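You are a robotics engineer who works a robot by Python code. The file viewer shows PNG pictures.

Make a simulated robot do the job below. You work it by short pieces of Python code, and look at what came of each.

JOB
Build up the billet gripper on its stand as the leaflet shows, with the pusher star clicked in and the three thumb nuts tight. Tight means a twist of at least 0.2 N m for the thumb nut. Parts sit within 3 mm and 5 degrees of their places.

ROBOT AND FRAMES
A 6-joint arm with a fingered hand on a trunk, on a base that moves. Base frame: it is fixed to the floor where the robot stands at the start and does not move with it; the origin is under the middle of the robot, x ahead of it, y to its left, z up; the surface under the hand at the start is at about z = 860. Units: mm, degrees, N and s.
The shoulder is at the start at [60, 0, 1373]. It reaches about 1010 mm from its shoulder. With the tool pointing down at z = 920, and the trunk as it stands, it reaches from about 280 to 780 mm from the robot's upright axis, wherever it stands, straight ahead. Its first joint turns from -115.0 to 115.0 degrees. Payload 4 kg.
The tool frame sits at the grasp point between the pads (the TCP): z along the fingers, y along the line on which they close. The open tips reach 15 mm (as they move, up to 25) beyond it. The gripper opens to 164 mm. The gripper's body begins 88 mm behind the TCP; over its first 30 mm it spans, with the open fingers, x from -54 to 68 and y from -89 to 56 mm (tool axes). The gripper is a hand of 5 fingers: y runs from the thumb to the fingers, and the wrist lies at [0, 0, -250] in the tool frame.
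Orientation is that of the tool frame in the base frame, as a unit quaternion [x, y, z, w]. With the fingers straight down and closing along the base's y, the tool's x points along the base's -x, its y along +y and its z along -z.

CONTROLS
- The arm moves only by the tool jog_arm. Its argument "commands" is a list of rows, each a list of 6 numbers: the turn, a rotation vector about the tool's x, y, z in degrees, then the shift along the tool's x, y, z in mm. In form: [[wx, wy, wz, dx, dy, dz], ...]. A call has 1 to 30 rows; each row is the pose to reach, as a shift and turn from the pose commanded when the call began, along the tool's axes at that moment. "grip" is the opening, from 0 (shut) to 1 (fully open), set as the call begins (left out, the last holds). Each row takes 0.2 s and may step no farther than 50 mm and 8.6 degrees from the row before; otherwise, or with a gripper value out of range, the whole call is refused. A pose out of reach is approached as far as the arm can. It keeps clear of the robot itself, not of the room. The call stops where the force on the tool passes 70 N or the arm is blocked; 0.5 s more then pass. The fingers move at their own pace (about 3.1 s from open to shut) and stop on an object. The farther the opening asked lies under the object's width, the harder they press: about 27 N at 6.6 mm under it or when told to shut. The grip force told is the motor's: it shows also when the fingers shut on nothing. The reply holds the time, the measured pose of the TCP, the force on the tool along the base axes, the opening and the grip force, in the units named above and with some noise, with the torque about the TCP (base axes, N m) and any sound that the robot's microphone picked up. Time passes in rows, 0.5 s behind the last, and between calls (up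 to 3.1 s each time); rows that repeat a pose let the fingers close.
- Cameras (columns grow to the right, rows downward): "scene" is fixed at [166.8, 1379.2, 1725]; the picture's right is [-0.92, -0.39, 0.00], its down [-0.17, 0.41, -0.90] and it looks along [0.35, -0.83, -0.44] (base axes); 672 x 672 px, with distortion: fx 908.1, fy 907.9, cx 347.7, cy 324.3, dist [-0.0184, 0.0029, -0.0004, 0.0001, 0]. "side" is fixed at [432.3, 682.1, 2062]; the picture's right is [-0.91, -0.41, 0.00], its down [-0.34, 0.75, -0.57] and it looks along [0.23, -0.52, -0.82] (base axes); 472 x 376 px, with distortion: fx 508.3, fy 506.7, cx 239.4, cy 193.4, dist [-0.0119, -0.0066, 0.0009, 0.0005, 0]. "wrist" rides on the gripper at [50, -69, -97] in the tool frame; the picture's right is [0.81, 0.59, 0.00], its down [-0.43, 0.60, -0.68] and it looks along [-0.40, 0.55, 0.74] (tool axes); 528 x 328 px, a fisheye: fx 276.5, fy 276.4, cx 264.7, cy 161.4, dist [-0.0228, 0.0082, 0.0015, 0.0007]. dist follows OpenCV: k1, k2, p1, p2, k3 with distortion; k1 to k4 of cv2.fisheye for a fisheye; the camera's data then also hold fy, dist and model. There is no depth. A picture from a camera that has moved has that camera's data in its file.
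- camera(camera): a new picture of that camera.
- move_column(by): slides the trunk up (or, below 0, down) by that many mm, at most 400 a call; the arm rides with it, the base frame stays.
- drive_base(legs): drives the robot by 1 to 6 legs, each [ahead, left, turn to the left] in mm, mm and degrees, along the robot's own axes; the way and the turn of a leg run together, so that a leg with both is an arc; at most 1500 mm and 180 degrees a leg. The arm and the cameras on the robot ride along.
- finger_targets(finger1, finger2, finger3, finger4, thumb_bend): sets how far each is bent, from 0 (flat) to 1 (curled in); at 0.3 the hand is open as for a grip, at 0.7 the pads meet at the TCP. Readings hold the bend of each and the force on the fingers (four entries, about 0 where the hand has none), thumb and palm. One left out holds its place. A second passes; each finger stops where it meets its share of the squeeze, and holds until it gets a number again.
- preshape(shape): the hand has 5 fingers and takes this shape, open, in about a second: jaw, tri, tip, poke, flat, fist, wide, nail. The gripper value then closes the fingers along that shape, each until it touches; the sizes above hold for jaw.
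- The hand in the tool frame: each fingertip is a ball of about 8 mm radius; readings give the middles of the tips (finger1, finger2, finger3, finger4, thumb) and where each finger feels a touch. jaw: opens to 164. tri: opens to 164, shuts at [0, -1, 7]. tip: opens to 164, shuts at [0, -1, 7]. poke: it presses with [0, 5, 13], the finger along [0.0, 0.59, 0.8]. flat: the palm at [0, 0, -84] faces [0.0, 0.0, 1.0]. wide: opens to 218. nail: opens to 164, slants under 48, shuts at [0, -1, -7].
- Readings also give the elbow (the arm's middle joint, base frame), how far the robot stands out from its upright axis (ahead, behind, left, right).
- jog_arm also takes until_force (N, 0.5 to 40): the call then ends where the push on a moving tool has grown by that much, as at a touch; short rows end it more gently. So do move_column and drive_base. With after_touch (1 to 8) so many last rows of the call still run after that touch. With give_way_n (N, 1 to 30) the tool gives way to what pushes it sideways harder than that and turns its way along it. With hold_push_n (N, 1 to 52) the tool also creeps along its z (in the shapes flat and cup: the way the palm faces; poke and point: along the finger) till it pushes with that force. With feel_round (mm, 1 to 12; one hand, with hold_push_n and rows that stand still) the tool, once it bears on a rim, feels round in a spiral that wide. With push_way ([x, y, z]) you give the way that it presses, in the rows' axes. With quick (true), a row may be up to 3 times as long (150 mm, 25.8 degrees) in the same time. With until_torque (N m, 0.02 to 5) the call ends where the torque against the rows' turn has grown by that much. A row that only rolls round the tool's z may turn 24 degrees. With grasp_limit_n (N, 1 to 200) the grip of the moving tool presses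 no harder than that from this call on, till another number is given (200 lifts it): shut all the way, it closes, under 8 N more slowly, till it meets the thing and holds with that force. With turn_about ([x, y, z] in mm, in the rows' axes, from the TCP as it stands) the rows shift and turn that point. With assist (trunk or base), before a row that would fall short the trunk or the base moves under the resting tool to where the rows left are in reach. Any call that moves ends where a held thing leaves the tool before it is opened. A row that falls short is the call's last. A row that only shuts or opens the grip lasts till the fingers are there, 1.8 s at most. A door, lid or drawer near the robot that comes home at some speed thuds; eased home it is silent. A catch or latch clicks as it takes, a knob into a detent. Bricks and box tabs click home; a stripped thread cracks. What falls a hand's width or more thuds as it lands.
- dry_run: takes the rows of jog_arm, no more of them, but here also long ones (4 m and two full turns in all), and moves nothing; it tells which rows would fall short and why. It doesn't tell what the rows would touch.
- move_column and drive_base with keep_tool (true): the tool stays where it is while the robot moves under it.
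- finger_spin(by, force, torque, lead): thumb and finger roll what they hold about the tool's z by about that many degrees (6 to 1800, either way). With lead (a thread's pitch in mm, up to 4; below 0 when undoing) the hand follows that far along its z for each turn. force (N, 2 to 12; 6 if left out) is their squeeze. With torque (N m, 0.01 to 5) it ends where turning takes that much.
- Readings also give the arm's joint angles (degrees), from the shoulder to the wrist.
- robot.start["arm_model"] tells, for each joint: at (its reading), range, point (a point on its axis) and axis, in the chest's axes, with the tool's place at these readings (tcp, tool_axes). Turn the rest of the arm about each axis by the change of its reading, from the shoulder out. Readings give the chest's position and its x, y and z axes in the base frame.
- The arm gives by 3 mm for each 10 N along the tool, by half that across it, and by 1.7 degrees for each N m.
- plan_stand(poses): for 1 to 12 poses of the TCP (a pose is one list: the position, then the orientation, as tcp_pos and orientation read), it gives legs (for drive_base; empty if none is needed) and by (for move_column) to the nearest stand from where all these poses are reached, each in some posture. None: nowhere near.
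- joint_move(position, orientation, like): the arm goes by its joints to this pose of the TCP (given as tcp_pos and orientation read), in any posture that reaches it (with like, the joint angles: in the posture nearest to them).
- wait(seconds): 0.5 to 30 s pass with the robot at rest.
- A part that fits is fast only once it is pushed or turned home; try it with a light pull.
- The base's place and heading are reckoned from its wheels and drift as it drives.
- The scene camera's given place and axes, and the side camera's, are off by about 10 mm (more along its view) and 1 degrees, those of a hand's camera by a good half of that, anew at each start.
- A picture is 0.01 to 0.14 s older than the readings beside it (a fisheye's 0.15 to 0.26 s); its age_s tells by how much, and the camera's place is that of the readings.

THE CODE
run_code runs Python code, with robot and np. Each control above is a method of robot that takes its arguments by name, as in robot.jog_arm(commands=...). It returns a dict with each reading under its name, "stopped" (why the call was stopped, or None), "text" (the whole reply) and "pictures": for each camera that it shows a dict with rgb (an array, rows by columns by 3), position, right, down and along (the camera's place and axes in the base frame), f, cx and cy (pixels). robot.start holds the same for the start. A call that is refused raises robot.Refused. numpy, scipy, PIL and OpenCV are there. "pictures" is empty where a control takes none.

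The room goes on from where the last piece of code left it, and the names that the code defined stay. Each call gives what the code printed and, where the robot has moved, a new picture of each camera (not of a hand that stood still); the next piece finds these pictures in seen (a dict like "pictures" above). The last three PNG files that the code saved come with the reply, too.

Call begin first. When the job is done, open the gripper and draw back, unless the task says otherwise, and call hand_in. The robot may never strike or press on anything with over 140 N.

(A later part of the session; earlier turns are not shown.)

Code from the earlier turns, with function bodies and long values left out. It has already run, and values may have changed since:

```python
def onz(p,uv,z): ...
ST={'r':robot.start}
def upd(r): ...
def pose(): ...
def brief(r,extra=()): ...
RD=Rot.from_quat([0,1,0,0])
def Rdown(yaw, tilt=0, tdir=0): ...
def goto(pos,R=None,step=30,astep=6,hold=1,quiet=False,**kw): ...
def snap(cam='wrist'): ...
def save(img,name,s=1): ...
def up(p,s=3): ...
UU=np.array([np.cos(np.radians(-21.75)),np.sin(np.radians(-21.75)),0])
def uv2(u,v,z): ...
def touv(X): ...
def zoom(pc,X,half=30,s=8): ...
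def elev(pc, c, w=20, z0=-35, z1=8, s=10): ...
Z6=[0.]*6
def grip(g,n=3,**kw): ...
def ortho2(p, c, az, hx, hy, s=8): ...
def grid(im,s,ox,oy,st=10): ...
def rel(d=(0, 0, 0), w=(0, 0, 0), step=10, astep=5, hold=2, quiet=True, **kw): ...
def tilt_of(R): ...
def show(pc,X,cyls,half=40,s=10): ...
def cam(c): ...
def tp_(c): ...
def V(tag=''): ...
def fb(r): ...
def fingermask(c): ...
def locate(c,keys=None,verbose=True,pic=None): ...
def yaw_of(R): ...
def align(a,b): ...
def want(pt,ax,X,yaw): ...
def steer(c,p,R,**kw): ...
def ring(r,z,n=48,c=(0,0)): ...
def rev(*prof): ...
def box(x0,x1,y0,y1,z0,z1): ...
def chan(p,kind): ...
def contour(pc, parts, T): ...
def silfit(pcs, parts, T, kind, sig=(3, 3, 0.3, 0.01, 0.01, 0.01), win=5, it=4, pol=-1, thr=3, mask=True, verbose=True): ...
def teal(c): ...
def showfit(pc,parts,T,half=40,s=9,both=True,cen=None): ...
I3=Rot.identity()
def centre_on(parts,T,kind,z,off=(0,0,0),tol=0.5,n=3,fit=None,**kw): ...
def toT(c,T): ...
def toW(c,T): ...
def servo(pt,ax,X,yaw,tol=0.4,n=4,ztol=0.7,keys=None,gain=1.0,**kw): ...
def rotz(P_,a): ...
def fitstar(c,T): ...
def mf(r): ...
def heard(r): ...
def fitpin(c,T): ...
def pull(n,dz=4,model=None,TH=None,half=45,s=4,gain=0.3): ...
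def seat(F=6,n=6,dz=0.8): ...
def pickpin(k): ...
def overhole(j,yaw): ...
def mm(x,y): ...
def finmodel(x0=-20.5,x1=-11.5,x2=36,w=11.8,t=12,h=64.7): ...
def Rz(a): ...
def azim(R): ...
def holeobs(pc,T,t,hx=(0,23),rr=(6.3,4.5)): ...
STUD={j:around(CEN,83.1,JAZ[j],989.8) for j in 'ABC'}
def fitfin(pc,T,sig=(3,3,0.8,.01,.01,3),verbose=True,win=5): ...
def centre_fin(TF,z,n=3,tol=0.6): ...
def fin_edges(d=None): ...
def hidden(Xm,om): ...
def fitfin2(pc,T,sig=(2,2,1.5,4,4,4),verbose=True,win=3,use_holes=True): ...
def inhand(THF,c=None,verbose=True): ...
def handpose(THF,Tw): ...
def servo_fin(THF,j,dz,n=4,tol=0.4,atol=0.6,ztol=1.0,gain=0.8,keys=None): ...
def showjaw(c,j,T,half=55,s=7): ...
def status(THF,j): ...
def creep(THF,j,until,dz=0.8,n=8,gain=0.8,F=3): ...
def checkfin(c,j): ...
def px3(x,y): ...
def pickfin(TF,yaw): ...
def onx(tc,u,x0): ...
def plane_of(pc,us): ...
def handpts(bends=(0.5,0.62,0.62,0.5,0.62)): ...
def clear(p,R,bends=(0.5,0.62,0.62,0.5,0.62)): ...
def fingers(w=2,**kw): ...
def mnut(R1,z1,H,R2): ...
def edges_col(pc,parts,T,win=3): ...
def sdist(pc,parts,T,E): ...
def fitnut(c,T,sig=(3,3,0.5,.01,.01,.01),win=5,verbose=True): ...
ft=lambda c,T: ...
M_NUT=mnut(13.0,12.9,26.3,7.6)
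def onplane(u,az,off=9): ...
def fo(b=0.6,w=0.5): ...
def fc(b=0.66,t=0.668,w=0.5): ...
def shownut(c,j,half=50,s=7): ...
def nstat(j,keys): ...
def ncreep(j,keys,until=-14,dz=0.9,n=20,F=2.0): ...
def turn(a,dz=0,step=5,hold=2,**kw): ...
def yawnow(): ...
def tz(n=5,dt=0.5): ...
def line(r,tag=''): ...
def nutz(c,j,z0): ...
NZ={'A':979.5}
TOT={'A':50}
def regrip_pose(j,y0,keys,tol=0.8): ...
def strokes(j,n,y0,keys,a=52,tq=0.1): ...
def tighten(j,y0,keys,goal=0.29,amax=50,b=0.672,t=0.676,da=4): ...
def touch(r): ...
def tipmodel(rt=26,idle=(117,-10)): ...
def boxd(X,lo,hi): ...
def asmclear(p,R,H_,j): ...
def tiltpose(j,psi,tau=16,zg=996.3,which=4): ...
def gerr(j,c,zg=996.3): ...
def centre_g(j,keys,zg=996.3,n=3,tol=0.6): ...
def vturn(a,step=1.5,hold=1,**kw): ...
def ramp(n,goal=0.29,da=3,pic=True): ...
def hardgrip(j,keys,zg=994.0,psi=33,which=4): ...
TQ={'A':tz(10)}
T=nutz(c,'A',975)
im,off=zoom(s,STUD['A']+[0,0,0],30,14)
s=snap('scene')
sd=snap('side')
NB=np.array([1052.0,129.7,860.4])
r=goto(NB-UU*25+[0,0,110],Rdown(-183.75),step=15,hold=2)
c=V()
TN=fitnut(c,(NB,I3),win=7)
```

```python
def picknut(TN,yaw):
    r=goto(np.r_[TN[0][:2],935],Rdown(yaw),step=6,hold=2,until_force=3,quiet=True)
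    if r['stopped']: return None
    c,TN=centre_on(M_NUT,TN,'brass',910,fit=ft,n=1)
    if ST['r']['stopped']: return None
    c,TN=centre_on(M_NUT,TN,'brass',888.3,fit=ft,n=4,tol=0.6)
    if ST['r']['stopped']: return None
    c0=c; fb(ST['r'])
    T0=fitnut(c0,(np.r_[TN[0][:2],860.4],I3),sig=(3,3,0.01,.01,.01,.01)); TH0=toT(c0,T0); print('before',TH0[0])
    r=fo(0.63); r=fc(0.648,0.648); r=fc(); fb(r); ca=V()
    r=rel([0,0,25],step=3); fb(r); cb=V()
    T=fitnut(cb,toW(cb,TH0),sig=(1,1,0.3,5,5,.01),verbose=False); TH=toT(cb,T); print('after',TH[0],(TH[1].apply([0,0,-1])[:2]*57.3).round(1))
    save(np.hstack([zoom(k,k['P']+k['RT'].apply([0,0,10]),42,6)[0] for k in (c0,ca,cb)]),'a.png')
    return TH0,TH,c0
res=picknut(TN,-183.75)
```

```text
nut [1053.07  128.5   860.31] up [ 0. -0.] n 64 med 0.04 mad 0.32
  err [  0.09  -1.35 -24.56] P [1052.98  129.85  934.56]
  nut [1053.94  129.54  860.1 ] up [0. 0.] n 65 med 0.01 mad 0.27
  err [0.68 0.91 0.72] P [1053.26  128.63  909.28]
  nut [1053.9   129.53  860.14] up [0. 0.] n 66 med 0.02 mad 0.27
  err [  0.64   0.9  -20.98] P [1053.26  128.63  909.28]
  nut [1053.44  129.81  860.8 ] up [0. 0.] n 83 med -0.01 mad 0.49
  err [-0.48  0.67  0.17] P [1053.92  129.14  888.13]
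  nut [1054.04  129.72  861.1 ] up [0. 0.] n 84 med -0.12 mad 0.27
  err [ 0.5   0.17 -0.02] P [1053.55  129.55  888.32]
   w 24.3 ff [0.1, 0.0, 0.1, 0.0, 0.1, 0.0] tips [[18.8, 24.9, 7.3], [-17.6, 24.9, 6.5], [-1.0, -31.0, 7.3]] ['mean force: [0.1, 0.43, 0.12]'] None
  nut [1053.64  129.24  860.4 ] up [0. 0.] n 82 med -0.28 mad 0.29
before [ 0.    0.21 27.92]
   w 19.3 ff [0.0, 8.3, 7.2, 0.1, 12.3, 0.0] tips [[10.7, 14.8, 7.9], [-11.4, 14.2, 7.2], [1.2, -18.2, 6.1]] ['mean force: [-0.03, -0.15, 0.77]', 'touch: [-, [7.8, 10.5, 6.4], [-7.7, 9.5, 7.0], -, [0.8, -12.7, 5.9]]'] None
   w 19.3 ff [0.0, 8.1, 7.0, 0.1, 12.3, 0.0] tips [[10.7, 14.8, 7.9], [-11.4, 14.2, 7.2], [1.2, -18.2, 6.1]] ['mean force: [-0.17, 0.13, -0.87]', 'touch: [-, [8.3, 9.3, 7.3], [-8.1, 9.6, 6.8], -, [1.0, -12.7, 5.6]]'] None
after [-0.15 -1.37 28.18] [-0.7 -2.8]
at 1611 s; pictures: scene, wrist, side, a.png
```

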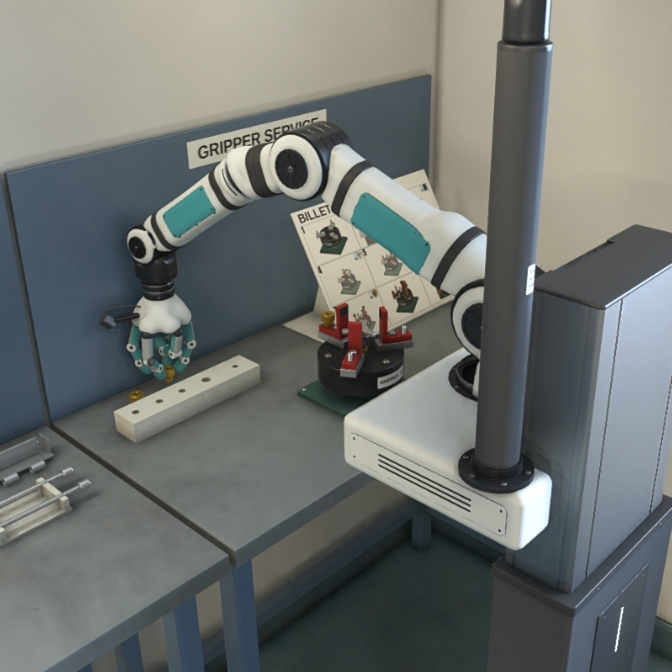

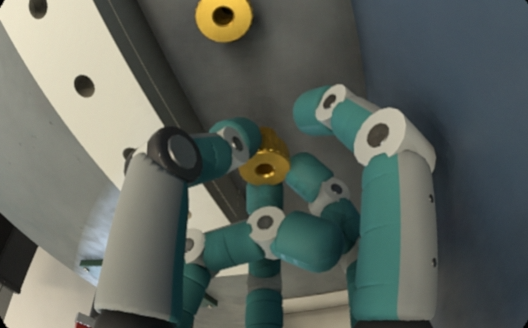

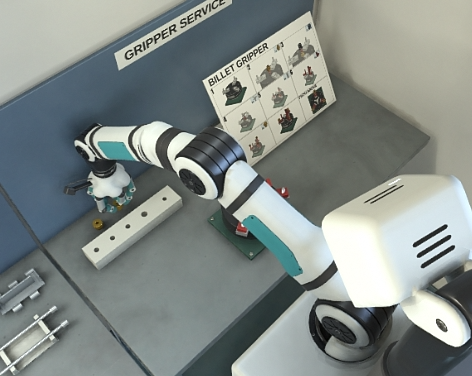

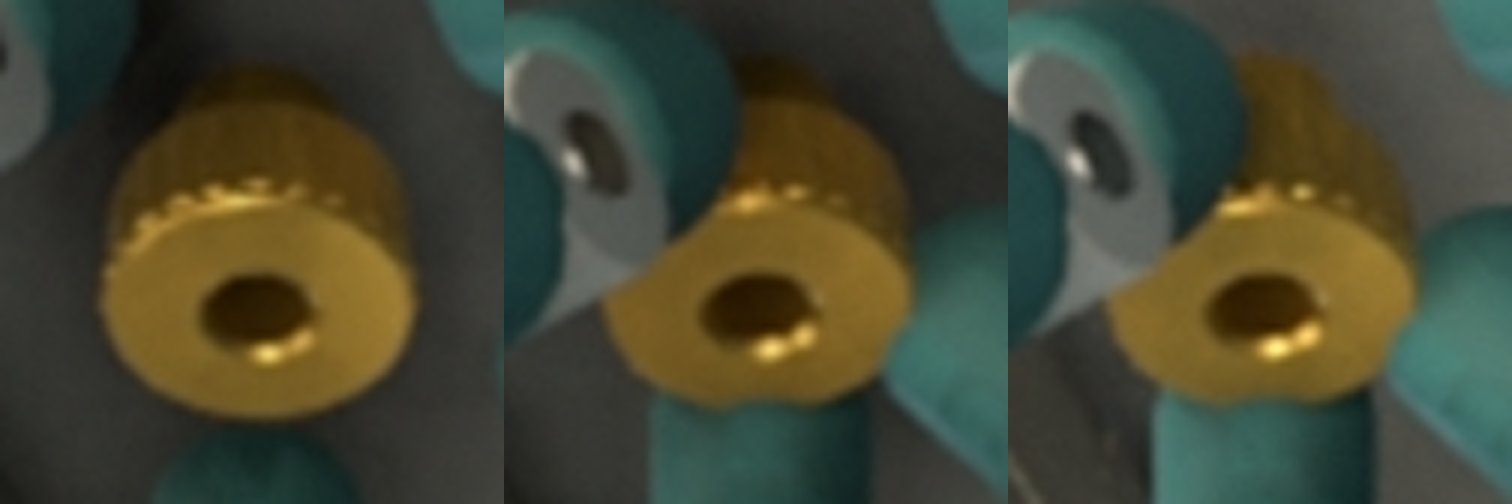

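```python
PN=np.array([0.1,-0.8,28.2]); AXN=np.array([0,-0.022,1.]); AXN/=np.linalg.norm(AXN)
j='C'; YC=-63.75
r=rel(-UU*8+[0,0,45],step=8,until_force=3)
r=goto(uv2(760,480,1075),Rdown(-183.75),step=20,quiet=True)
r=goto(uv2(700,440,1080),Rdown(YC+25),step=20,quiet=True)
r=fingers(1,finger1=0.48); fb(r)
p,R=want(PN,AXN,STUD[j]+[0,0,48],YC+25)
r=goto(p,R,step=15)
p,R=want(PN,AXN,STUD[j]+[0,0,14],YC+25)
r=goto(p,R,step=6,hold=2,until_force=3); print(r['joint angles'])
c=locate(V(),pic='l.png')
save(shownut(c,j),'a.png')
```

```text
w 35.0 ff [0.1, 6.8, 5.3, 0.1, 9.8, 0.0] tips [[10.7, 14.8, 7.4], [-11.0, 15.4, 7.6], [0.2, -16.7, 7.0]] ['mean force: [0.1, 0.05, -0.5]', 'touch: [-, [8.6, 10.8, 6.9], [-7.5, 10.2, 6.9], -, [0.7, -12.4, 6.6]]'] None
t=1626.0 pos=[698.7, 91.1, 1064.8] q=[0.333, 0.943, 0.007, 0.002] F=[0.3, -0.3, 0.1] T=[0.0, -0.01, 0.01] w=35.0 ff=10.5 stop=None touch: [-, [7.8, 10.6, 5.6], [-8.4, 10.5, 6.9], -, [0.7, -12.0, 7.7]] | joints allow a turn about the tool's z of: [250.0, -80.0]
t=1627.8 pos=[701.1, 94.2, 1033.8] q=[0.334, 0.943, 0.01, 0.005] F=[0.0, -0.2, -0.4] T=[0.01, 0.02, -0.01] w=35.0 ff=10.7 stop=None mean force: [0.1, 0.03, -0.94] | touch: [-, [7.6, 11.2, 6.7], [-8.3, 10.0, 7.4], -, [1.5, -12.8, 7.3]] | joints allow a turn about the tool's z of: [250.0, -80.0]
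[11.3, 2.5, 0.0, 134.7, 1.9, 42.5, -84.7]
loc ['SB', 'SC', 'STAR'] corr [-0.81  0.15  0.45 -0.04 -0.02  0.08] res 0.24 P [ 700.26   94.06 1033.84] tilt [-0.85  0.91] yaw -38.92
at 1628 s; pictures: scene, wrist, side, l.png, a.png
```

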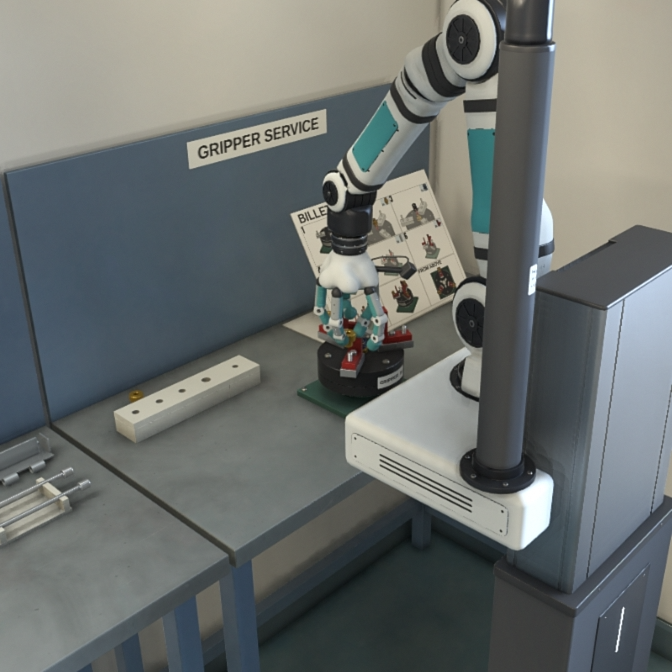

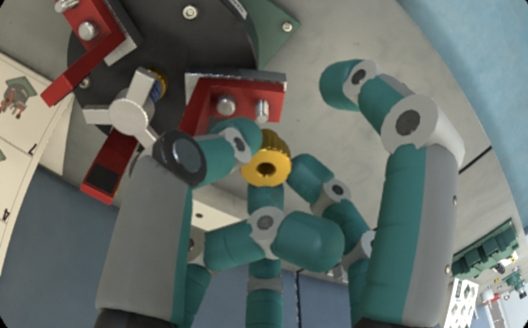

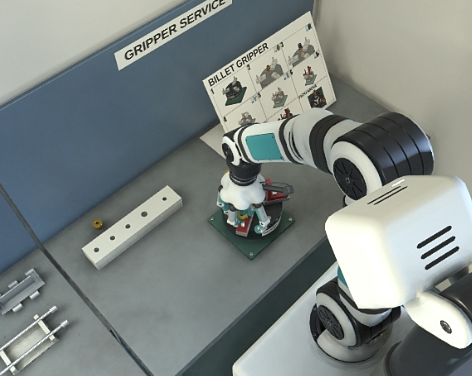

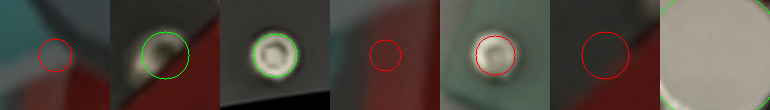

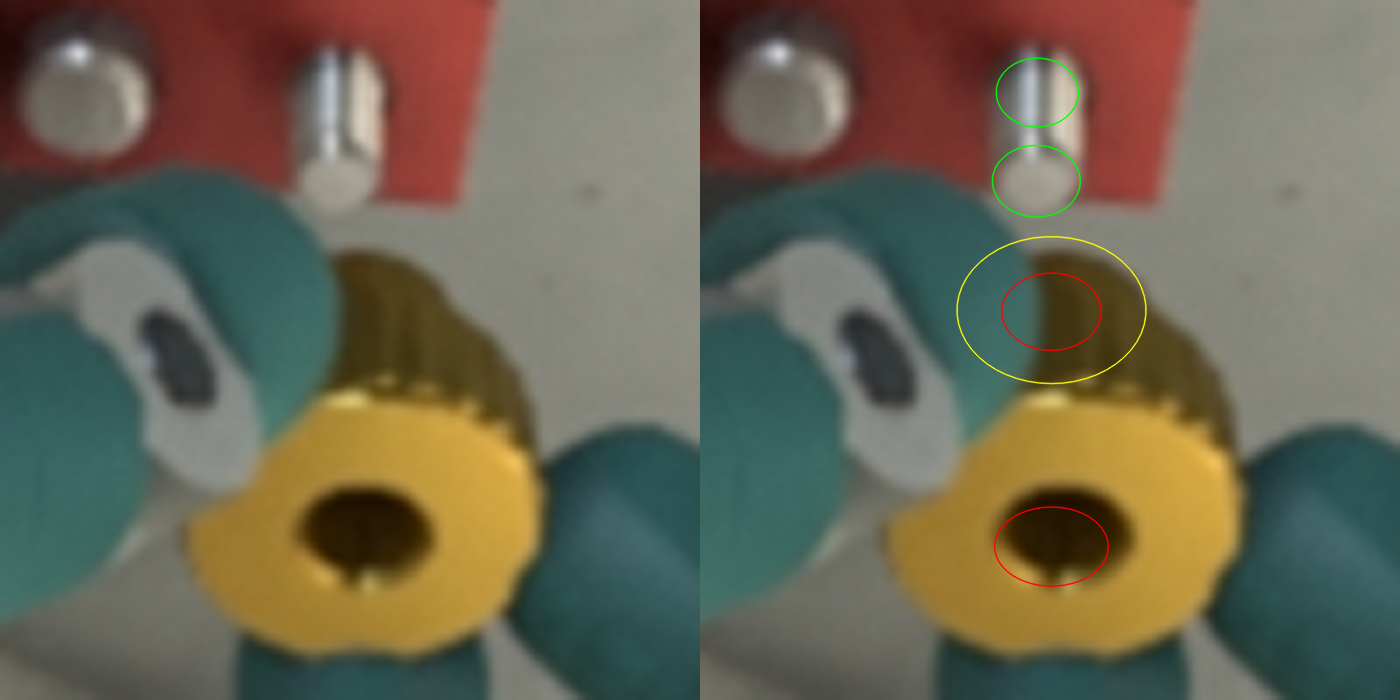

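```python
def refit(c,z,sz=0.3):
    T=toW(c,(np.array([0,0,z]),RD))
    for k in range(2): T=fitnut(c,T,sig=(1.5,1.5,sz,5,5,.01),verbose=False,win=4)
    TH=toT(c,T); ax=TH[1].apply([0,0,-1]); print('bottom',TH[0],'down axis',(ax[:2]*57.3).round(1),'grip centre',(TH[0]-ax*(TH[0][2]-7)).round(2)); return T,TH
for z in (28.2,28.8,29.4):
    T,TH=refit(c,z)
cs=[V() for i in range(2)]
for k in cs: T,TH=refit(k,28.6)
print([touch(upd(robot.wait(seconds=0.5))) for i in range(5)])
save(showfit(k,M_NUT,T,42,8),'a.png')
```

```text
bottom [-0.87  1.05 28.79] down axis [-2.5 -0.7] grip centre [0.09 1.33 7.02]
bottom [-1.08  1.4  29.36] down axis [-2.4 -0.7] grip centre [-0.15  1.68  7.02]
bottom [-1.33  1.83 29.96] down axis [-2.3 -0.2] grip centre [-0.4   1.92  7.02]
bottom [-0.98  1.36 29.17] down axis [-2.4 -0.4] grip centre [-0.04  1.5   7.02]
bottom [-0.98  1.38 29.2 ] down axis [-2.4 -0.2] grip centre [-0.06  1.47  7.02]
['[-, [8.3, 11.3, 6.6], [-8.0, 10.4, 6.7], -, [0.9, -12.0, 6.9]]', '[-, [7.6, 11.6, 6.7], [-7.5, 9.7, 7.3], -, [1.8, -12.1, 7.2]]', '[-, [7.2, 11.9, 7.1], [-7.5, 9.6, 7.0], -, [0.4, -11.7, 7.2]]', '[-, [8.7, 11.6, 6.9], [-7.5, 9.9, 6.5], -, [0.9, -12.3, 7.1]]', '[-, [8.0, 11.1, 7.0], [-7.7, 9.6, 7.4], -, [1.2, -12.2, 6.6]]']
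at 1630 s; pictures: scene, wrist, side, a.png
```

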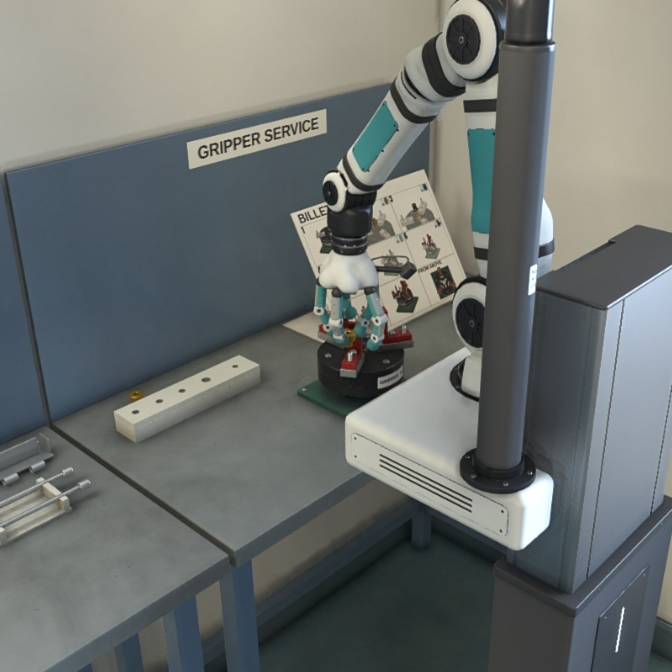

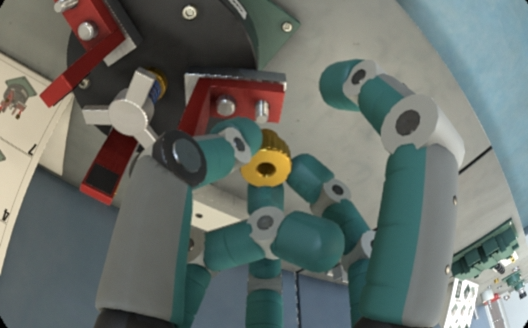

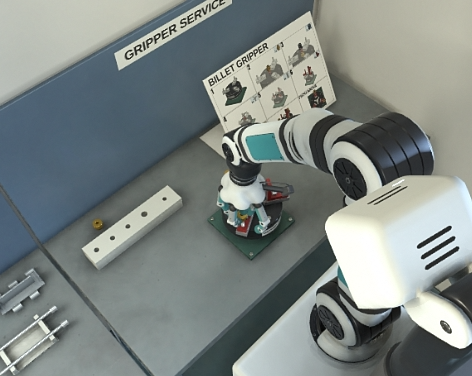

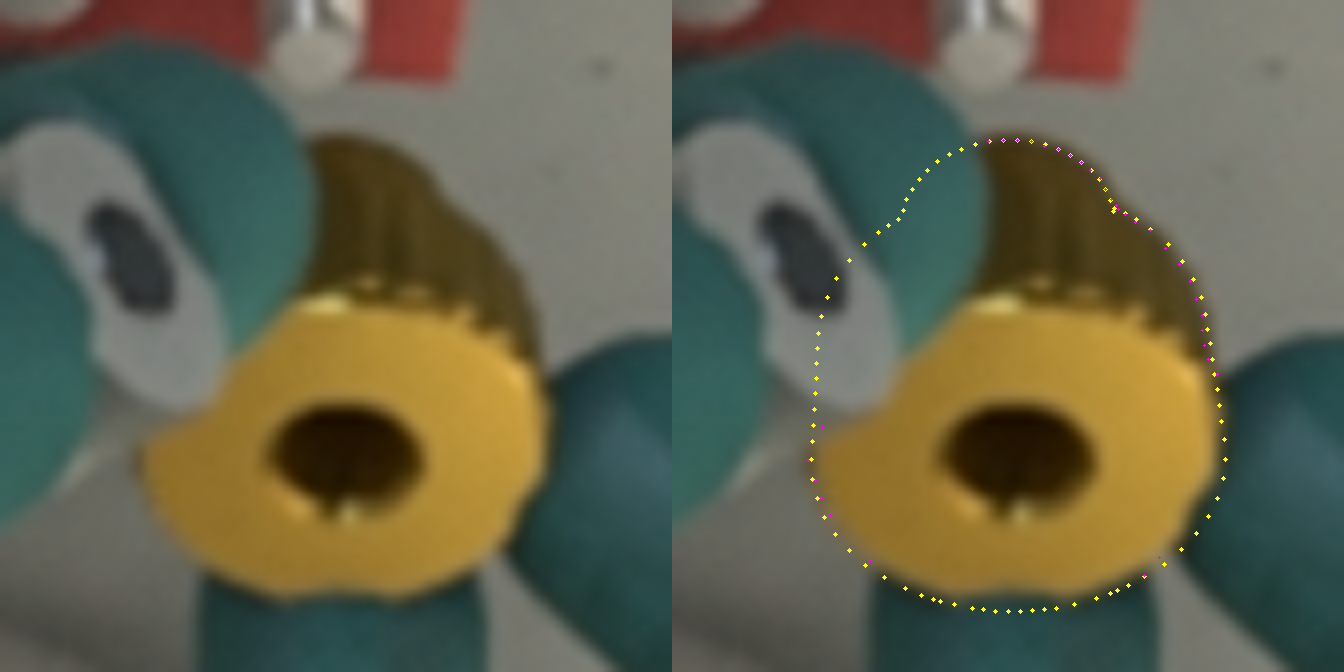

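```python
PN=np.array([-0.3,0.4,28.3]); AXN=np.array([-0.03,-0.01,1.]); AXN/=np.linalg.norm(AXN)
KEYS=['SC','STAR','P1']
c=servo(PN,AXN,STUD[j]+[0,0,6],YC+25,keys=KEYS)
c,e=ncreep(j,KEYS,until=-3,n=20)
save(shownut(c,j),'a.png')
```

```text
tip err [2.12 2.39 9.36] rot [0.64 1.84 0.27]
  tip err [-0.8  -0.73 -0.23] rot [-0.41  0.28 -0.32]
  tip err [0.37 0.36 0.95] rot [ 0.07 -0.02  0.15]
  tip err [ 0.08  0.29 -0.22] rot [ 0.11 -0.12  0.03]
  nut-stud [0.09 0.31 5.78] F [-0.06 -0.31 -0.26] T [0.0, -0.01, -0.01] ff [6.8, 5.2, 9.6] []
  nut-stud [ 0.62 -0.81  5.29] F [-0.31 -0.12 -0.98] T [0.02, -0.02, 0.0] ff [6.9, 5.2, 9.6] []
  nut-stud [-0.46  0.01  3.97] F [-0.28 -0.26 -0.77] T [0.0, 0.0, 0.01] ff [6.8, 5.1, 9.6] []
  nut-stud [-0.35  0.32  2.72] F [ 0.04  0.17 -0.69] T [-0.02, -0.02, 0.01] ff [6.8, 5.2, 9.6] []
  nut-stud [ 0.28 -0.87  1.9 ] F [ 0.37  0.54 -1.05] T [0.01, 0.0, -0.02] ff [6.8, 5.2, 9.6] []
  nut-stud [-0.2   0.12  1.68] F [ 0.32  0.13 -1.15] T [-0.02, 0.03, 0.04] ff [6.7, 5.1, 9.6] []
  nut-stud [0.93 0.34 1.19] F [-0.11 -0.31 -0.74] T [0.01, 0.0, 0.0] ff [6.7, 5.2, 9.7] []
  nut-stud [ 0.   -0.28  1.41] F [-0.31 -0.3  -0.77] T [0.05, -0.01, -0.02] ff [6.8, 5.2, 9.5] []
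  nut-stud [-0.06 -0.1   0.62] F [-0.09 -0.38 -0.84] T [0.0, 0.0, -0.01] ff [6.8, 5.2, 9.6] []
  nut-stud [ 0.2  -0.35 -0.4 ] F [-0.56 -0.08 -0.54] T [-0.02, -0.03, -0.03] ff [6.8, 5.2, 9.6] []
  nut-stud [-0.01  0.11 -1.61] F [-0.42 -0.04 -0.58] T [-0.01, 0.0, 0.02] ff [6.9, 5.2, 9.8] []
  nut-stud [-0.4   0.61 -2.11] F [-0.07 -0.6  -0.52] T [-0.02, -0.03, -0.02] ff [6.7, 5.2, 9.9] []
  nut-stud [ 0.13 -0.48 -2.67] F [-0.4   0.03 -0.66] T [0.02, -0.02, 0.01] ff [6.9, 5.2, 9.6] []
  nut-stud [-0.12  0.16 -4.26] F [-0.21 -0.15 -0.52] T [0.0, -0.02, -0.03] ff [6.8, 5.2, 9.7] []
at 1643 s; pictures: scene, wrist, side, a.png
```

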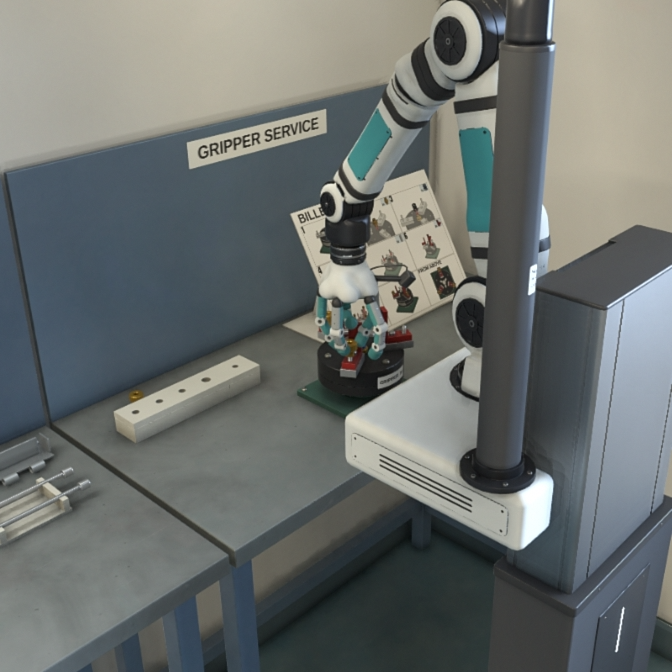

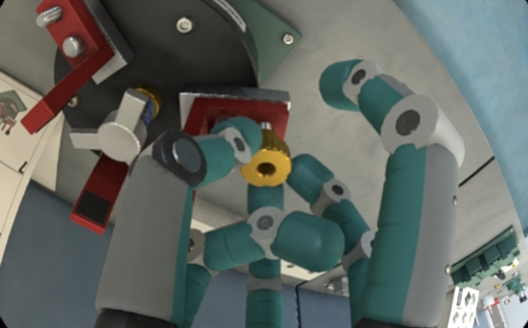

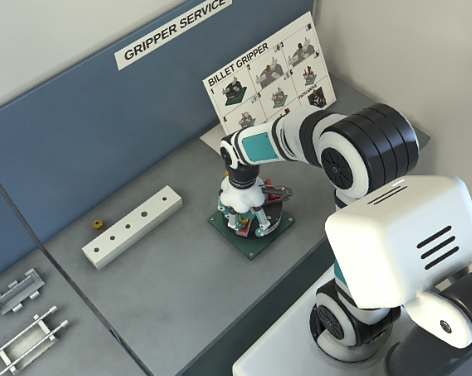

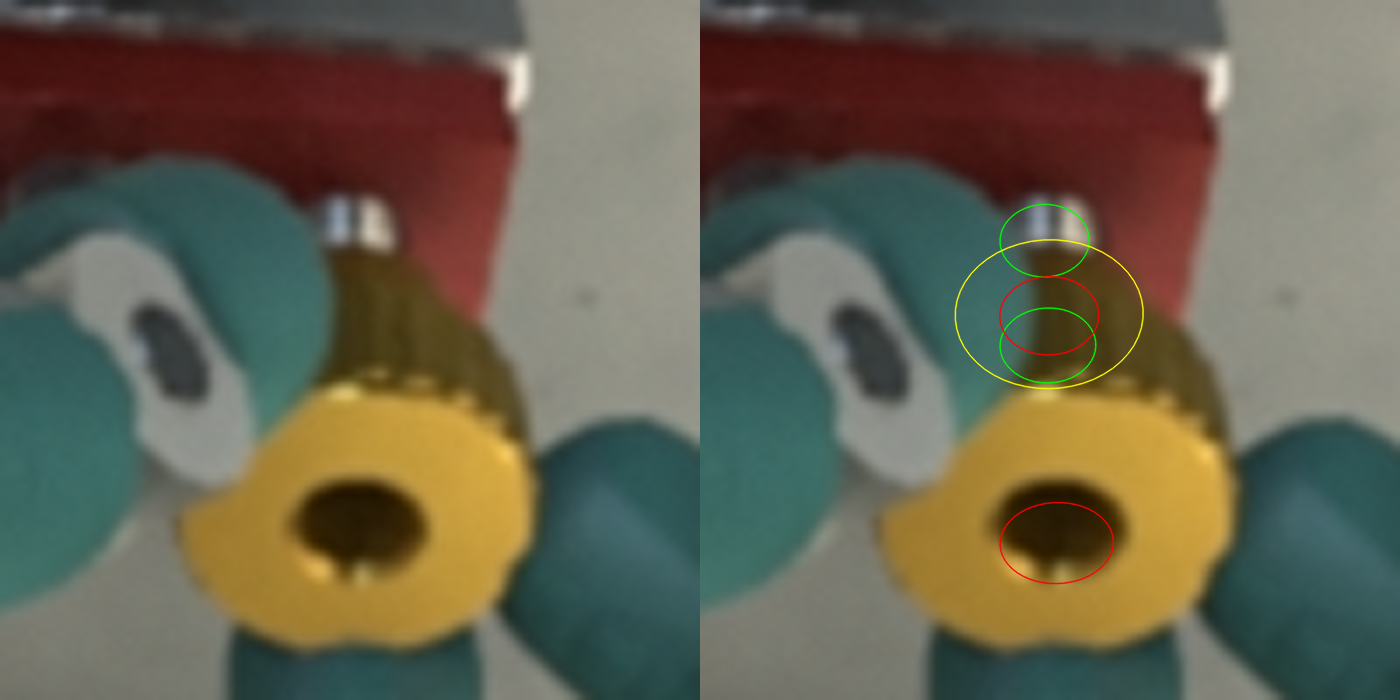

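```python
c,e=ncreep(j,KEYS,until=-12,n=16)
if mf(ST['r'])[2]>1.5 and e[2]<-8:
    r=vturn(50,step=4,hold=2,until_torque=0.12); line(r); print(tz(4))
    NZ[j]=979.3; TOT[j]=50
    r=fo(0.605,0.5); fb(r)
    p,R=pose()
    r=goto(np.r_[STUD[j][:2],1007.8],Rdown(YC+26),astep=6,hold=2,until_force=3)
    c=locate(V(),keys=KEYS); T=nutz(c,j,NZ[j]); print(T[0])
    save(showfit(c,M_NUT,T,42,8),'a.png')
```

```text
nut-stud [-0.12  0.15 -4.26] F [-0.21 -0.15 -0.52] T [0.0, -0.02, -0.03] ff [6.8, 5.2, 9.7] []
  nut-stud [ 0.1  -0.09 -5.42] F [ 0.36 -0.36 -0.65] T [0.02, 0.0, 0.0] ff [6.9, 5.2, 9.7] []
  nut-stud [ 0.17  0.05 -6.33] F [-0.32  0.16 -0.74] T [-0.03, -0.03, -0.08] ff [6.8, 5.2, 9.6] []
  nut-stud [ 0.05 -0.15 -6.86] F [ 0.09 -0.45 -0.66] T [-0.01, -0.01, 0.04] ff [6.8, 5.1, 9.8] []
t=1647.8 pos=[698.5, 91.4, 1009.2] q=[0.332, 0.943, 0.007, -0.013] F=[0.2, 0.0, -1.0] T=[-0.03, 0.01, 0.0] w=35.0 ff=10.6 stop=stopped in row 3: the force on the tool changed by as much as was asked; the commanded pose now lies on the row's line, as far along as the tool got mean force: [-0.48, -0.9, -0.91] | touch: [-, [8.2, 10.7, 6.7], [-8.8, 9.0, 6.9], -, [0.9, -12.1, 6.7]] | joints allow a turn about the tool's z of: [250.0, -80.0] | stopped in row 3: the force on the tool changed by as much as was asked; the commanded pose now lies on the row's line, as far along as the tool got
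  nut-stud [-0.13  0.18 -8.87] F [-0.48 -0.9  -0.91] T [-0.03, 0.01, 0.0] ff [6.7, 4.9, 10.0] []
  nut-stud [-0.13  0.09 -9.13] F [-0.18  0.23  0.86] T [-0.03, 0.0, 0.0] ff [7.1, 5.3, 10.1] []
t=1649.6 pos=[698.4, 91.3, 1009.0] q=[0.332, 0.943, 0.008, -0.013] F=[-1.2, 0.4, 0.3] T=[-0.03, -0.03, 0.0] w=35.0 ff=11.7 stop=stopped in row 2: the force on the tool changed by as much as was asked; the commanded pose now lies on the row's line, as far along as the tool got touch: [-, [8.3, 11.3, 6.7], [-7.9, 10.4, 7.1], -, [1.8, -12.6, 7.6]] | joints allow a turn about the tool's z of: [250.0, -80.0] | stopped in row 2: the force on the tool changed by as much as was asked; the commanded pose now lies on the row's line, as far along as the tool got
  nut-stud [-0.12  0.01 -8.91] F [-1.2  0.4  0.3] T [-0.03, -0.03, 0.0] ff [7.2, 5.4, 10.1] []
t=1650.7 pos=[698.4, 91.3, 1009.0] q=[0.332, 0.943, 0.008, -0.013] F=[-0.7, 0.2, 0.0] T=[-0.01, 0.01, 0.01] w=35.0 ff=11.2 stop=stopped in row 3: the force on the tool changed by as much as was asked; the commanded pose now lies on the row's line, as far along as the tool got mean force: [-0.45, 0.68, 3.45] | touch: [-, [8.4, 10.9, 7.1], [-7.9, 10.4, 7.2], -, [1.0, -11.3, 6.8]] | joints allow a turn about the tool's z of: [250.0, -80.0] | stopped in row 3: the force on the tool changed by as much as was asked; the commanded pose now lies on the row's line, as far along as the tool got
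  nut-stud [-0.13 -0.02 -8.92] F [-0.45  0.68  3.45] T [-0.01, 0.01, 0.01] ff [7.3, 5.4, 10.1] []
 yaw -89.0 z 1009.0 F [1.98 1.25 1.41] Tz 0.03 ff [0.0, 7.2, 6.0, 0.1, 9.2] [] 
0.033
   w 36.5 ff [0.0, 0.0, 0.0, 0.0, 0.1, 0.0] tips [[17.2, 23.4, 6.9], [-17.1, 23.1, 6.9], [-0.2, -29.2, 7.3]] ['mean force: [0.0, 0.46, -0.12]'] None
t=1659.5 pos=[698.0, 92.4, 1007.8] q=[0.321, 0.947, 0.0, -0.001] F=[-0.4, 0.7, -0.3] T=[0.0, 0.01, 0.01] w=36.5 ff=0.1 stop=None mean force: [-0.46, -0.26, 0.03] | joints allow a turn about the tool's z of: [250.0, -80.0]
loc ['SC'] corr [ 0.01  0.48 -0.1   0.02 -0.   -0.01] res 0.02 P [ 697.9   93.5 1007.2] tilt [-0.03 -0.18] yaw -37.5
[699.75  92.18 978.4 ]
at 1660 s; pictures: scene, wrist, side, a.png
```

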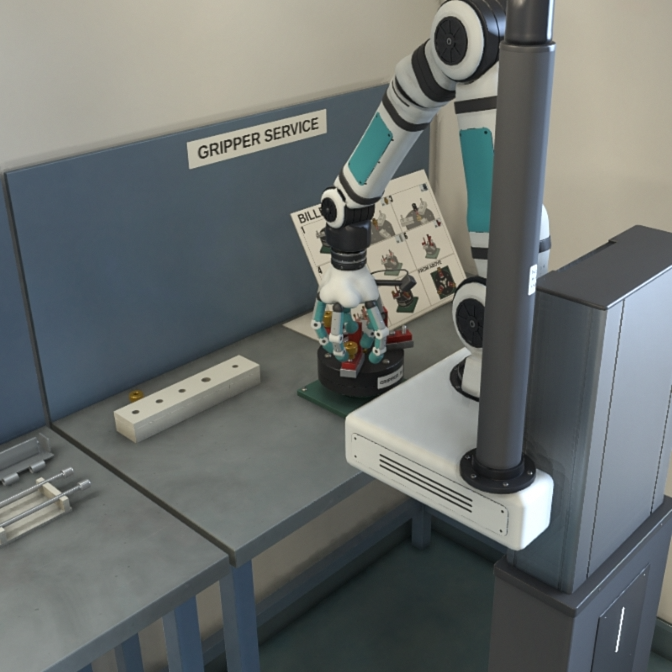

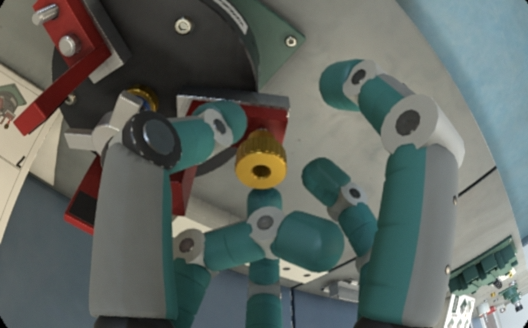

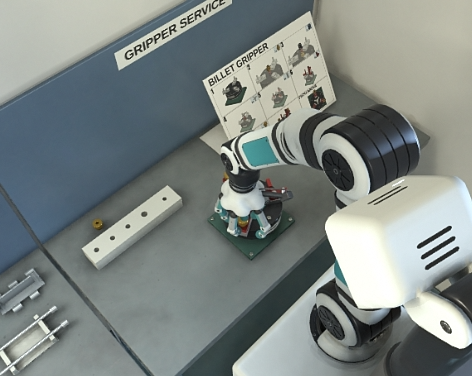

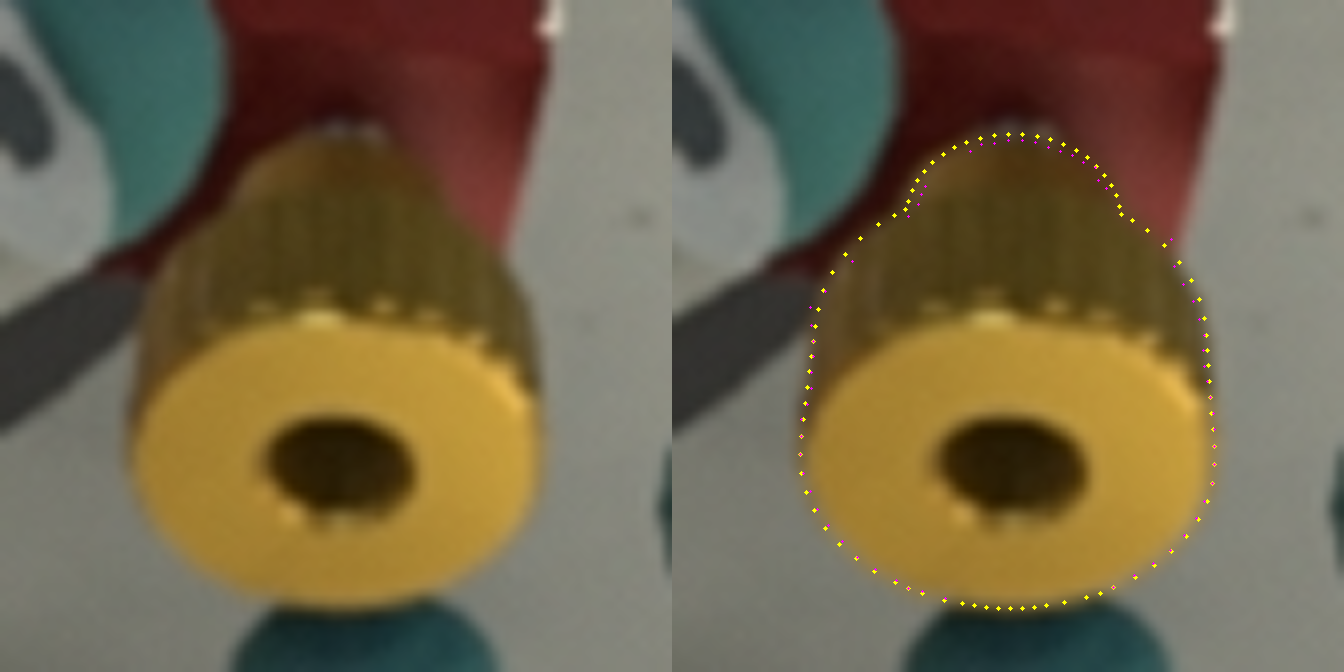

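```python
KEYS=['SC','P1']
def strokes(j,n,y0,keys,a=52,tq=0.1):
    for k in range(n):
        c,T,e=regrip_pose(j,y0,keys,tol=1.0)
        r=fc(0.662,0.668,w=0); r=turn(a,a/360*1.25,step=5,until_torque=tq); TOT[j]+=y0-yawnow()
        line(r,f'{TOT[j]:.0f} nutz {NZ[j]:.2f} e {e.round(1)}')
        if r['stopped'] or abs(r['ft_torque'][2])>tq or np.linalg.norm(mf(r))>7: print('Tz mean',tz()); break
    return c,T
c,T=strokes(j,18,YC+26,KEYS)
save(showfit(c,M_NUT,T,42,8),'a.png')
```

```text
102 nutz 978.82 e [ 0.5 -0.2 -0.1] yaw -89.7 z 1007.3 F [ 2.26  1.85 -0.48] Tz 0.02 ff [0.0, 7.4, 7.6, 0.0, 8.0] [] 
no landmarks
154 nutz 978.70 e [-0.  -0.7 -0.2] yaw -89.8 z 1006.2 F [0.01 1.02 0.25] Tz 0.0 ff [0.0, 5.3, 4.4, 0.0, 7.9] [] 
206 nutz 977.12 e [ 0.1  0.2 -0.9] yaw -89.7 z 1005.6 F [ 0.52  1.46 -0.21] Tz 0.05 ff [0.1, 4.7, 5.4, 0.0, 7.0] [] 
258 nutz 978.21 e [-0.3  0.6  0.6] yaw -89.8 z 1006.5 F [ 1.34 -1.26  0.44] Tz 0.04 ff [0.0, 0.7, 2.9, 0.1, 2.7] [] 
310 nutz 978.42 e [0.8 0.1 0.5] yaw -89.7 z 1006.0 F [-1.05 -0.18  0.13] Tz 0.06 ff [0.1, 2.9, 4.4, 0.0, 7.9] [] 
no landmarks
362 nutz 977.74 e [-0.4  0.4  0.1] yaw -89.7 z 1007.0 F [ 3.11 -0.78  1.26] Tz 0.0 ff [0.1, 5.5, 6.0, 0.0, 4.7] [] 
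no landmarks
414 nutz 977.71 e [ 0.  -0.5 -0.3] yaw -89.8 z 1004.3 F [0.48 0.43 1.05] Tz -0.06 ff [0.1, 4.1, 6.4, 0.1, 7.2] [] 
no landmarks
466 nutz 978.09 e [-0.3  0.3  0.4] yaw -90.0 z 1005.0 F [-0.44  1.02  0.16] Tz 0.03 ff [0.1, 4.5, 5.5, 0.1, 7.7] [] 
518 nutz 977.53 e [-0.2 -0.1  0.2] yaw -89.8 z 1004.8 F [-0.54  1.46  0.15] Tz -0.04 ff [0.0, 1.8, 1.9, 0.0, 3.7] [] 
570 nutz 977.92 e [-0.4  0.2  0.4] yaw -89.7 z 1006.5 F [ 0.57 -1.81  0.29] Tz 0.05 ff [0.1, 7.0, 8.1, 0.1, 10.4] [] 
no landmarks
622 nutz 976.96 e [ 0.  -0.3  0. ] yaw -89.8 z 1006.5 F [ 0.03 -0.23  1.  ] Tz 0.0 ff [0.1, 2.8, 5.2, 0.0, 6.1] [] 
no landmarks
675 nutz 976.49 e [0. 0. 0.] yaw -90.2 z 1005.0 F [1.89 2.01 0.85] Tz 0.0 ff [0.0, 2.0, 3.6, 0.0, 2.2] [] 
726 nutz 977.40 e [ 0.4 -0.4  0.8] yaw -89.6 z 1005.7 F [-0.17  0.11  0.12] Tz 0.01 ff [0.0, 4.3, 5.5, 0.1, 7.5] [] 
778 nutz 976.77 e [ 0.6 -0.3  0.4] yaw -89.8 z 1006.1 F [0.04 2.27 0.42] Tz 0.02 ff [0.0, 4.6, 5.2, 0.1, 6.4] [] 
no landmarks
830 nutz 976.32 e [-0.1  0.9 -0.6] yaw -89.5 z 1007.0 F [1.68 0.38 0.79] Tz -0.04 ff [0.0, 4.1, 4.9, 0.0, 4.8] [] 
no landmarks
882 nutz 976.93 e [0.9 0.3 0.5] yaw -90.0 z 1005.0 F [0.34 1.95 0.87] Tz 0.01 ff [0.0, 4.5, 5.6, 0.0, 6.2] [] 
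no landmarks
935 nutz 976.03 e [ 0.2  0.  -0.6] yaw -90.0 z 1003.7 F [ 1.84 -1.11 -0.29] Tz 0.03 ff [0.0, 6.1, 7.6, 0.0, 8.4] [] 
987 nutz 977.08 e [-0.2  0.3  0.2] yaw -89.8 z 1004.8 F [-0.92  0.29  0.28] Tz 0.0 ff [0.0, 6.4, 5.9, 0.1, 9.3] []
at 1796 s; pictures: scene, wrist, side, a.png
```

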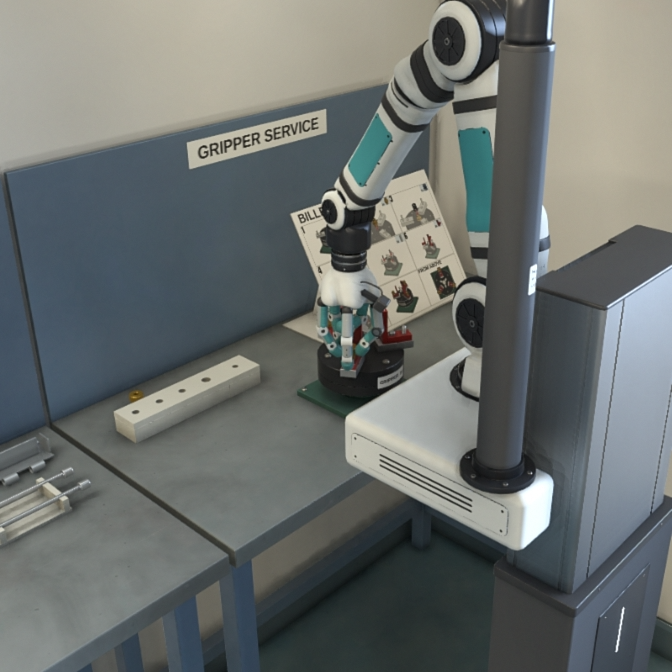

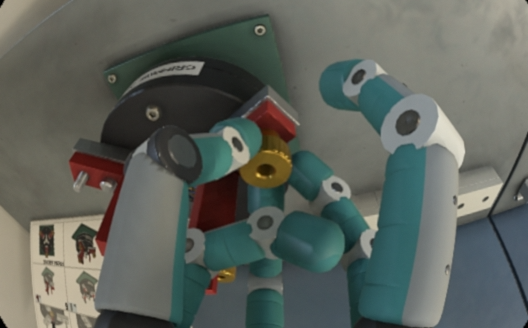

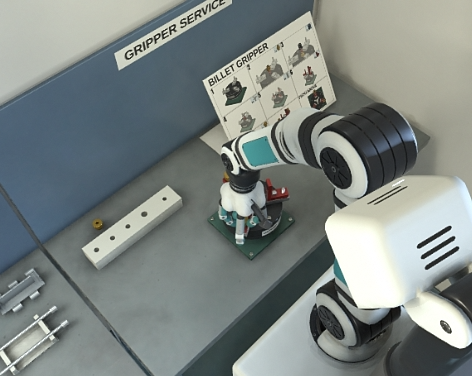

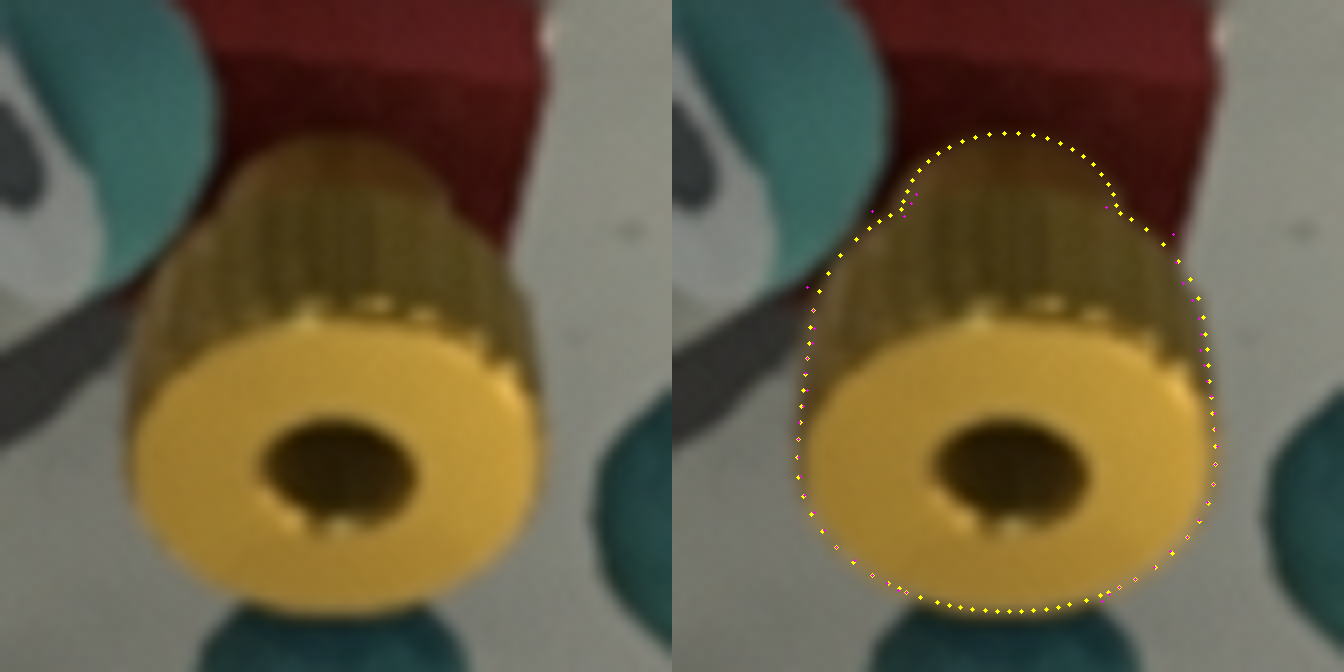

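```python
c,T=strokes(j,20,YC+26,KEYS)
save(showfit(c,M_NUT,T,42,8),'a.png')
```

```text
1039 nutz 976.55 e [ 0.   0.3 -0.1] yaw -90.2 z 1004.0 F [0.34 1.3  0.04] Tz 0.02 ff [0.0, 5.3, 5.5, 0.1, 6.9] [] 
1091 nutz 975.73 e [-0.1  0.9  0.2] yaw -89.8 z 1002.3 F [ 3.31 -0.92  0.23] Tz 0.03 ff [0.1, 8.2, 7.8, 0.1, 9.1] [] 
1143 nutz 975.10 e [ 0.5  0.6 -0.1] yaw -89.8 z 1003.6 F [0.63 1.86 0.38] Tz -0.02 ff [0.0, 5.0, 4.9, 0.1, 5.5] [] 
1195 nutz 975.59 e [ 0.9  0.2 -0.7] yaw -90.0 z 1004.3 F [ 2.31 -0.9   1.02] Tz -0.06 ff [0.0, 2.4, 4.3, 0.0, 2.4] [] 
1248 nutz 975.10 e [-1.  -0.  -0.4] yaw -89.8 z 1004.5 F [-0.04 -0.83  0.22] Tz 0.01 ff [0.0, 6.4, 7.0, 0.1, 10.0] [] 
1300 nutz 974.95 e [-0.4  0.  -0.4] yaw -89.8 z 1002.8 F [-0.05 -0.12  0.13] Tz 0.0 ff [0.0, 5.9, 6.3, 0.1, 9.9] [] 
1352 nutz 974.82 e [-0.7  0.5 -0.8] yaw -89.8 z 1003.9 F [0.32 0.71 0.3 ] Tz 0.0 ff [0.0, 2.4, 2.1, 0.0, 3.7] [] 
1404 nutz 975.34 e [ 0.4 -0.6 -0.8] yaw -90.0 z 1005.8 F [-0.9  -0.42 -0.17] Tz 0.0 ff [0.0, 4.4, 4.3, 0.0, 6.5] [] 
1456 nutz 974.53 e [-0.3  1.   0. ] yaw -89.4 z 1003.6 F [-1.07 -0.88  0.85] Tz 0.04 ff [0.0, 6.7, 6.0, 0.1, 9.9] [] 
1508 nutz 975.31 e [ 0.4 -0.3  0.1] yaw -89.8 z 1003.4 F [-2.02 -0.84  1.08] Tz 0.02 ff [0.0, 2.0, 3.3, 0.0, 6.2] [] 
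1560 nutz 974.44 e [ 0.2  0.7 -0.7] yaw -89.8 z 1001.7 F [-0.48  1.38  0.04] Tz -0.01 ff [0.0, 1.5, 2.2, 0.0, 3.2] [] 
1612 nutz 974.50 e [-0.5 -0.1  0.5] yaw -89.5 z 1002.7 F [ 0.82  0.09 -0.04] Tz 0.03 ff [0.1, 6.3, 5.2, 0.0, 7.3] [] 
1664 nutz 974.52 e [-0.4  0.2  0.3] yaw -90.0 z 1001.7 F [1.95 0.36 0.76] Tz 0.09 ff [0.0, 5.3, 5.9, 0.1, 5.0] [] 
1691 nutz 974.41 e [ 0.7 -0.1 -0.7] yaw -64.5 z 1002.0 F [-2.7 -3.7 -0.3] Tz 0.0 ff [0.0, 2.3, 4.0, 0.0, 6.2] [] stopped in row 7: the torque grew by the amount asked; the commanded pose is now the measured one
Tz mean 0.034
at 1901 s; pictures: scene, wrist, side, a.png
```

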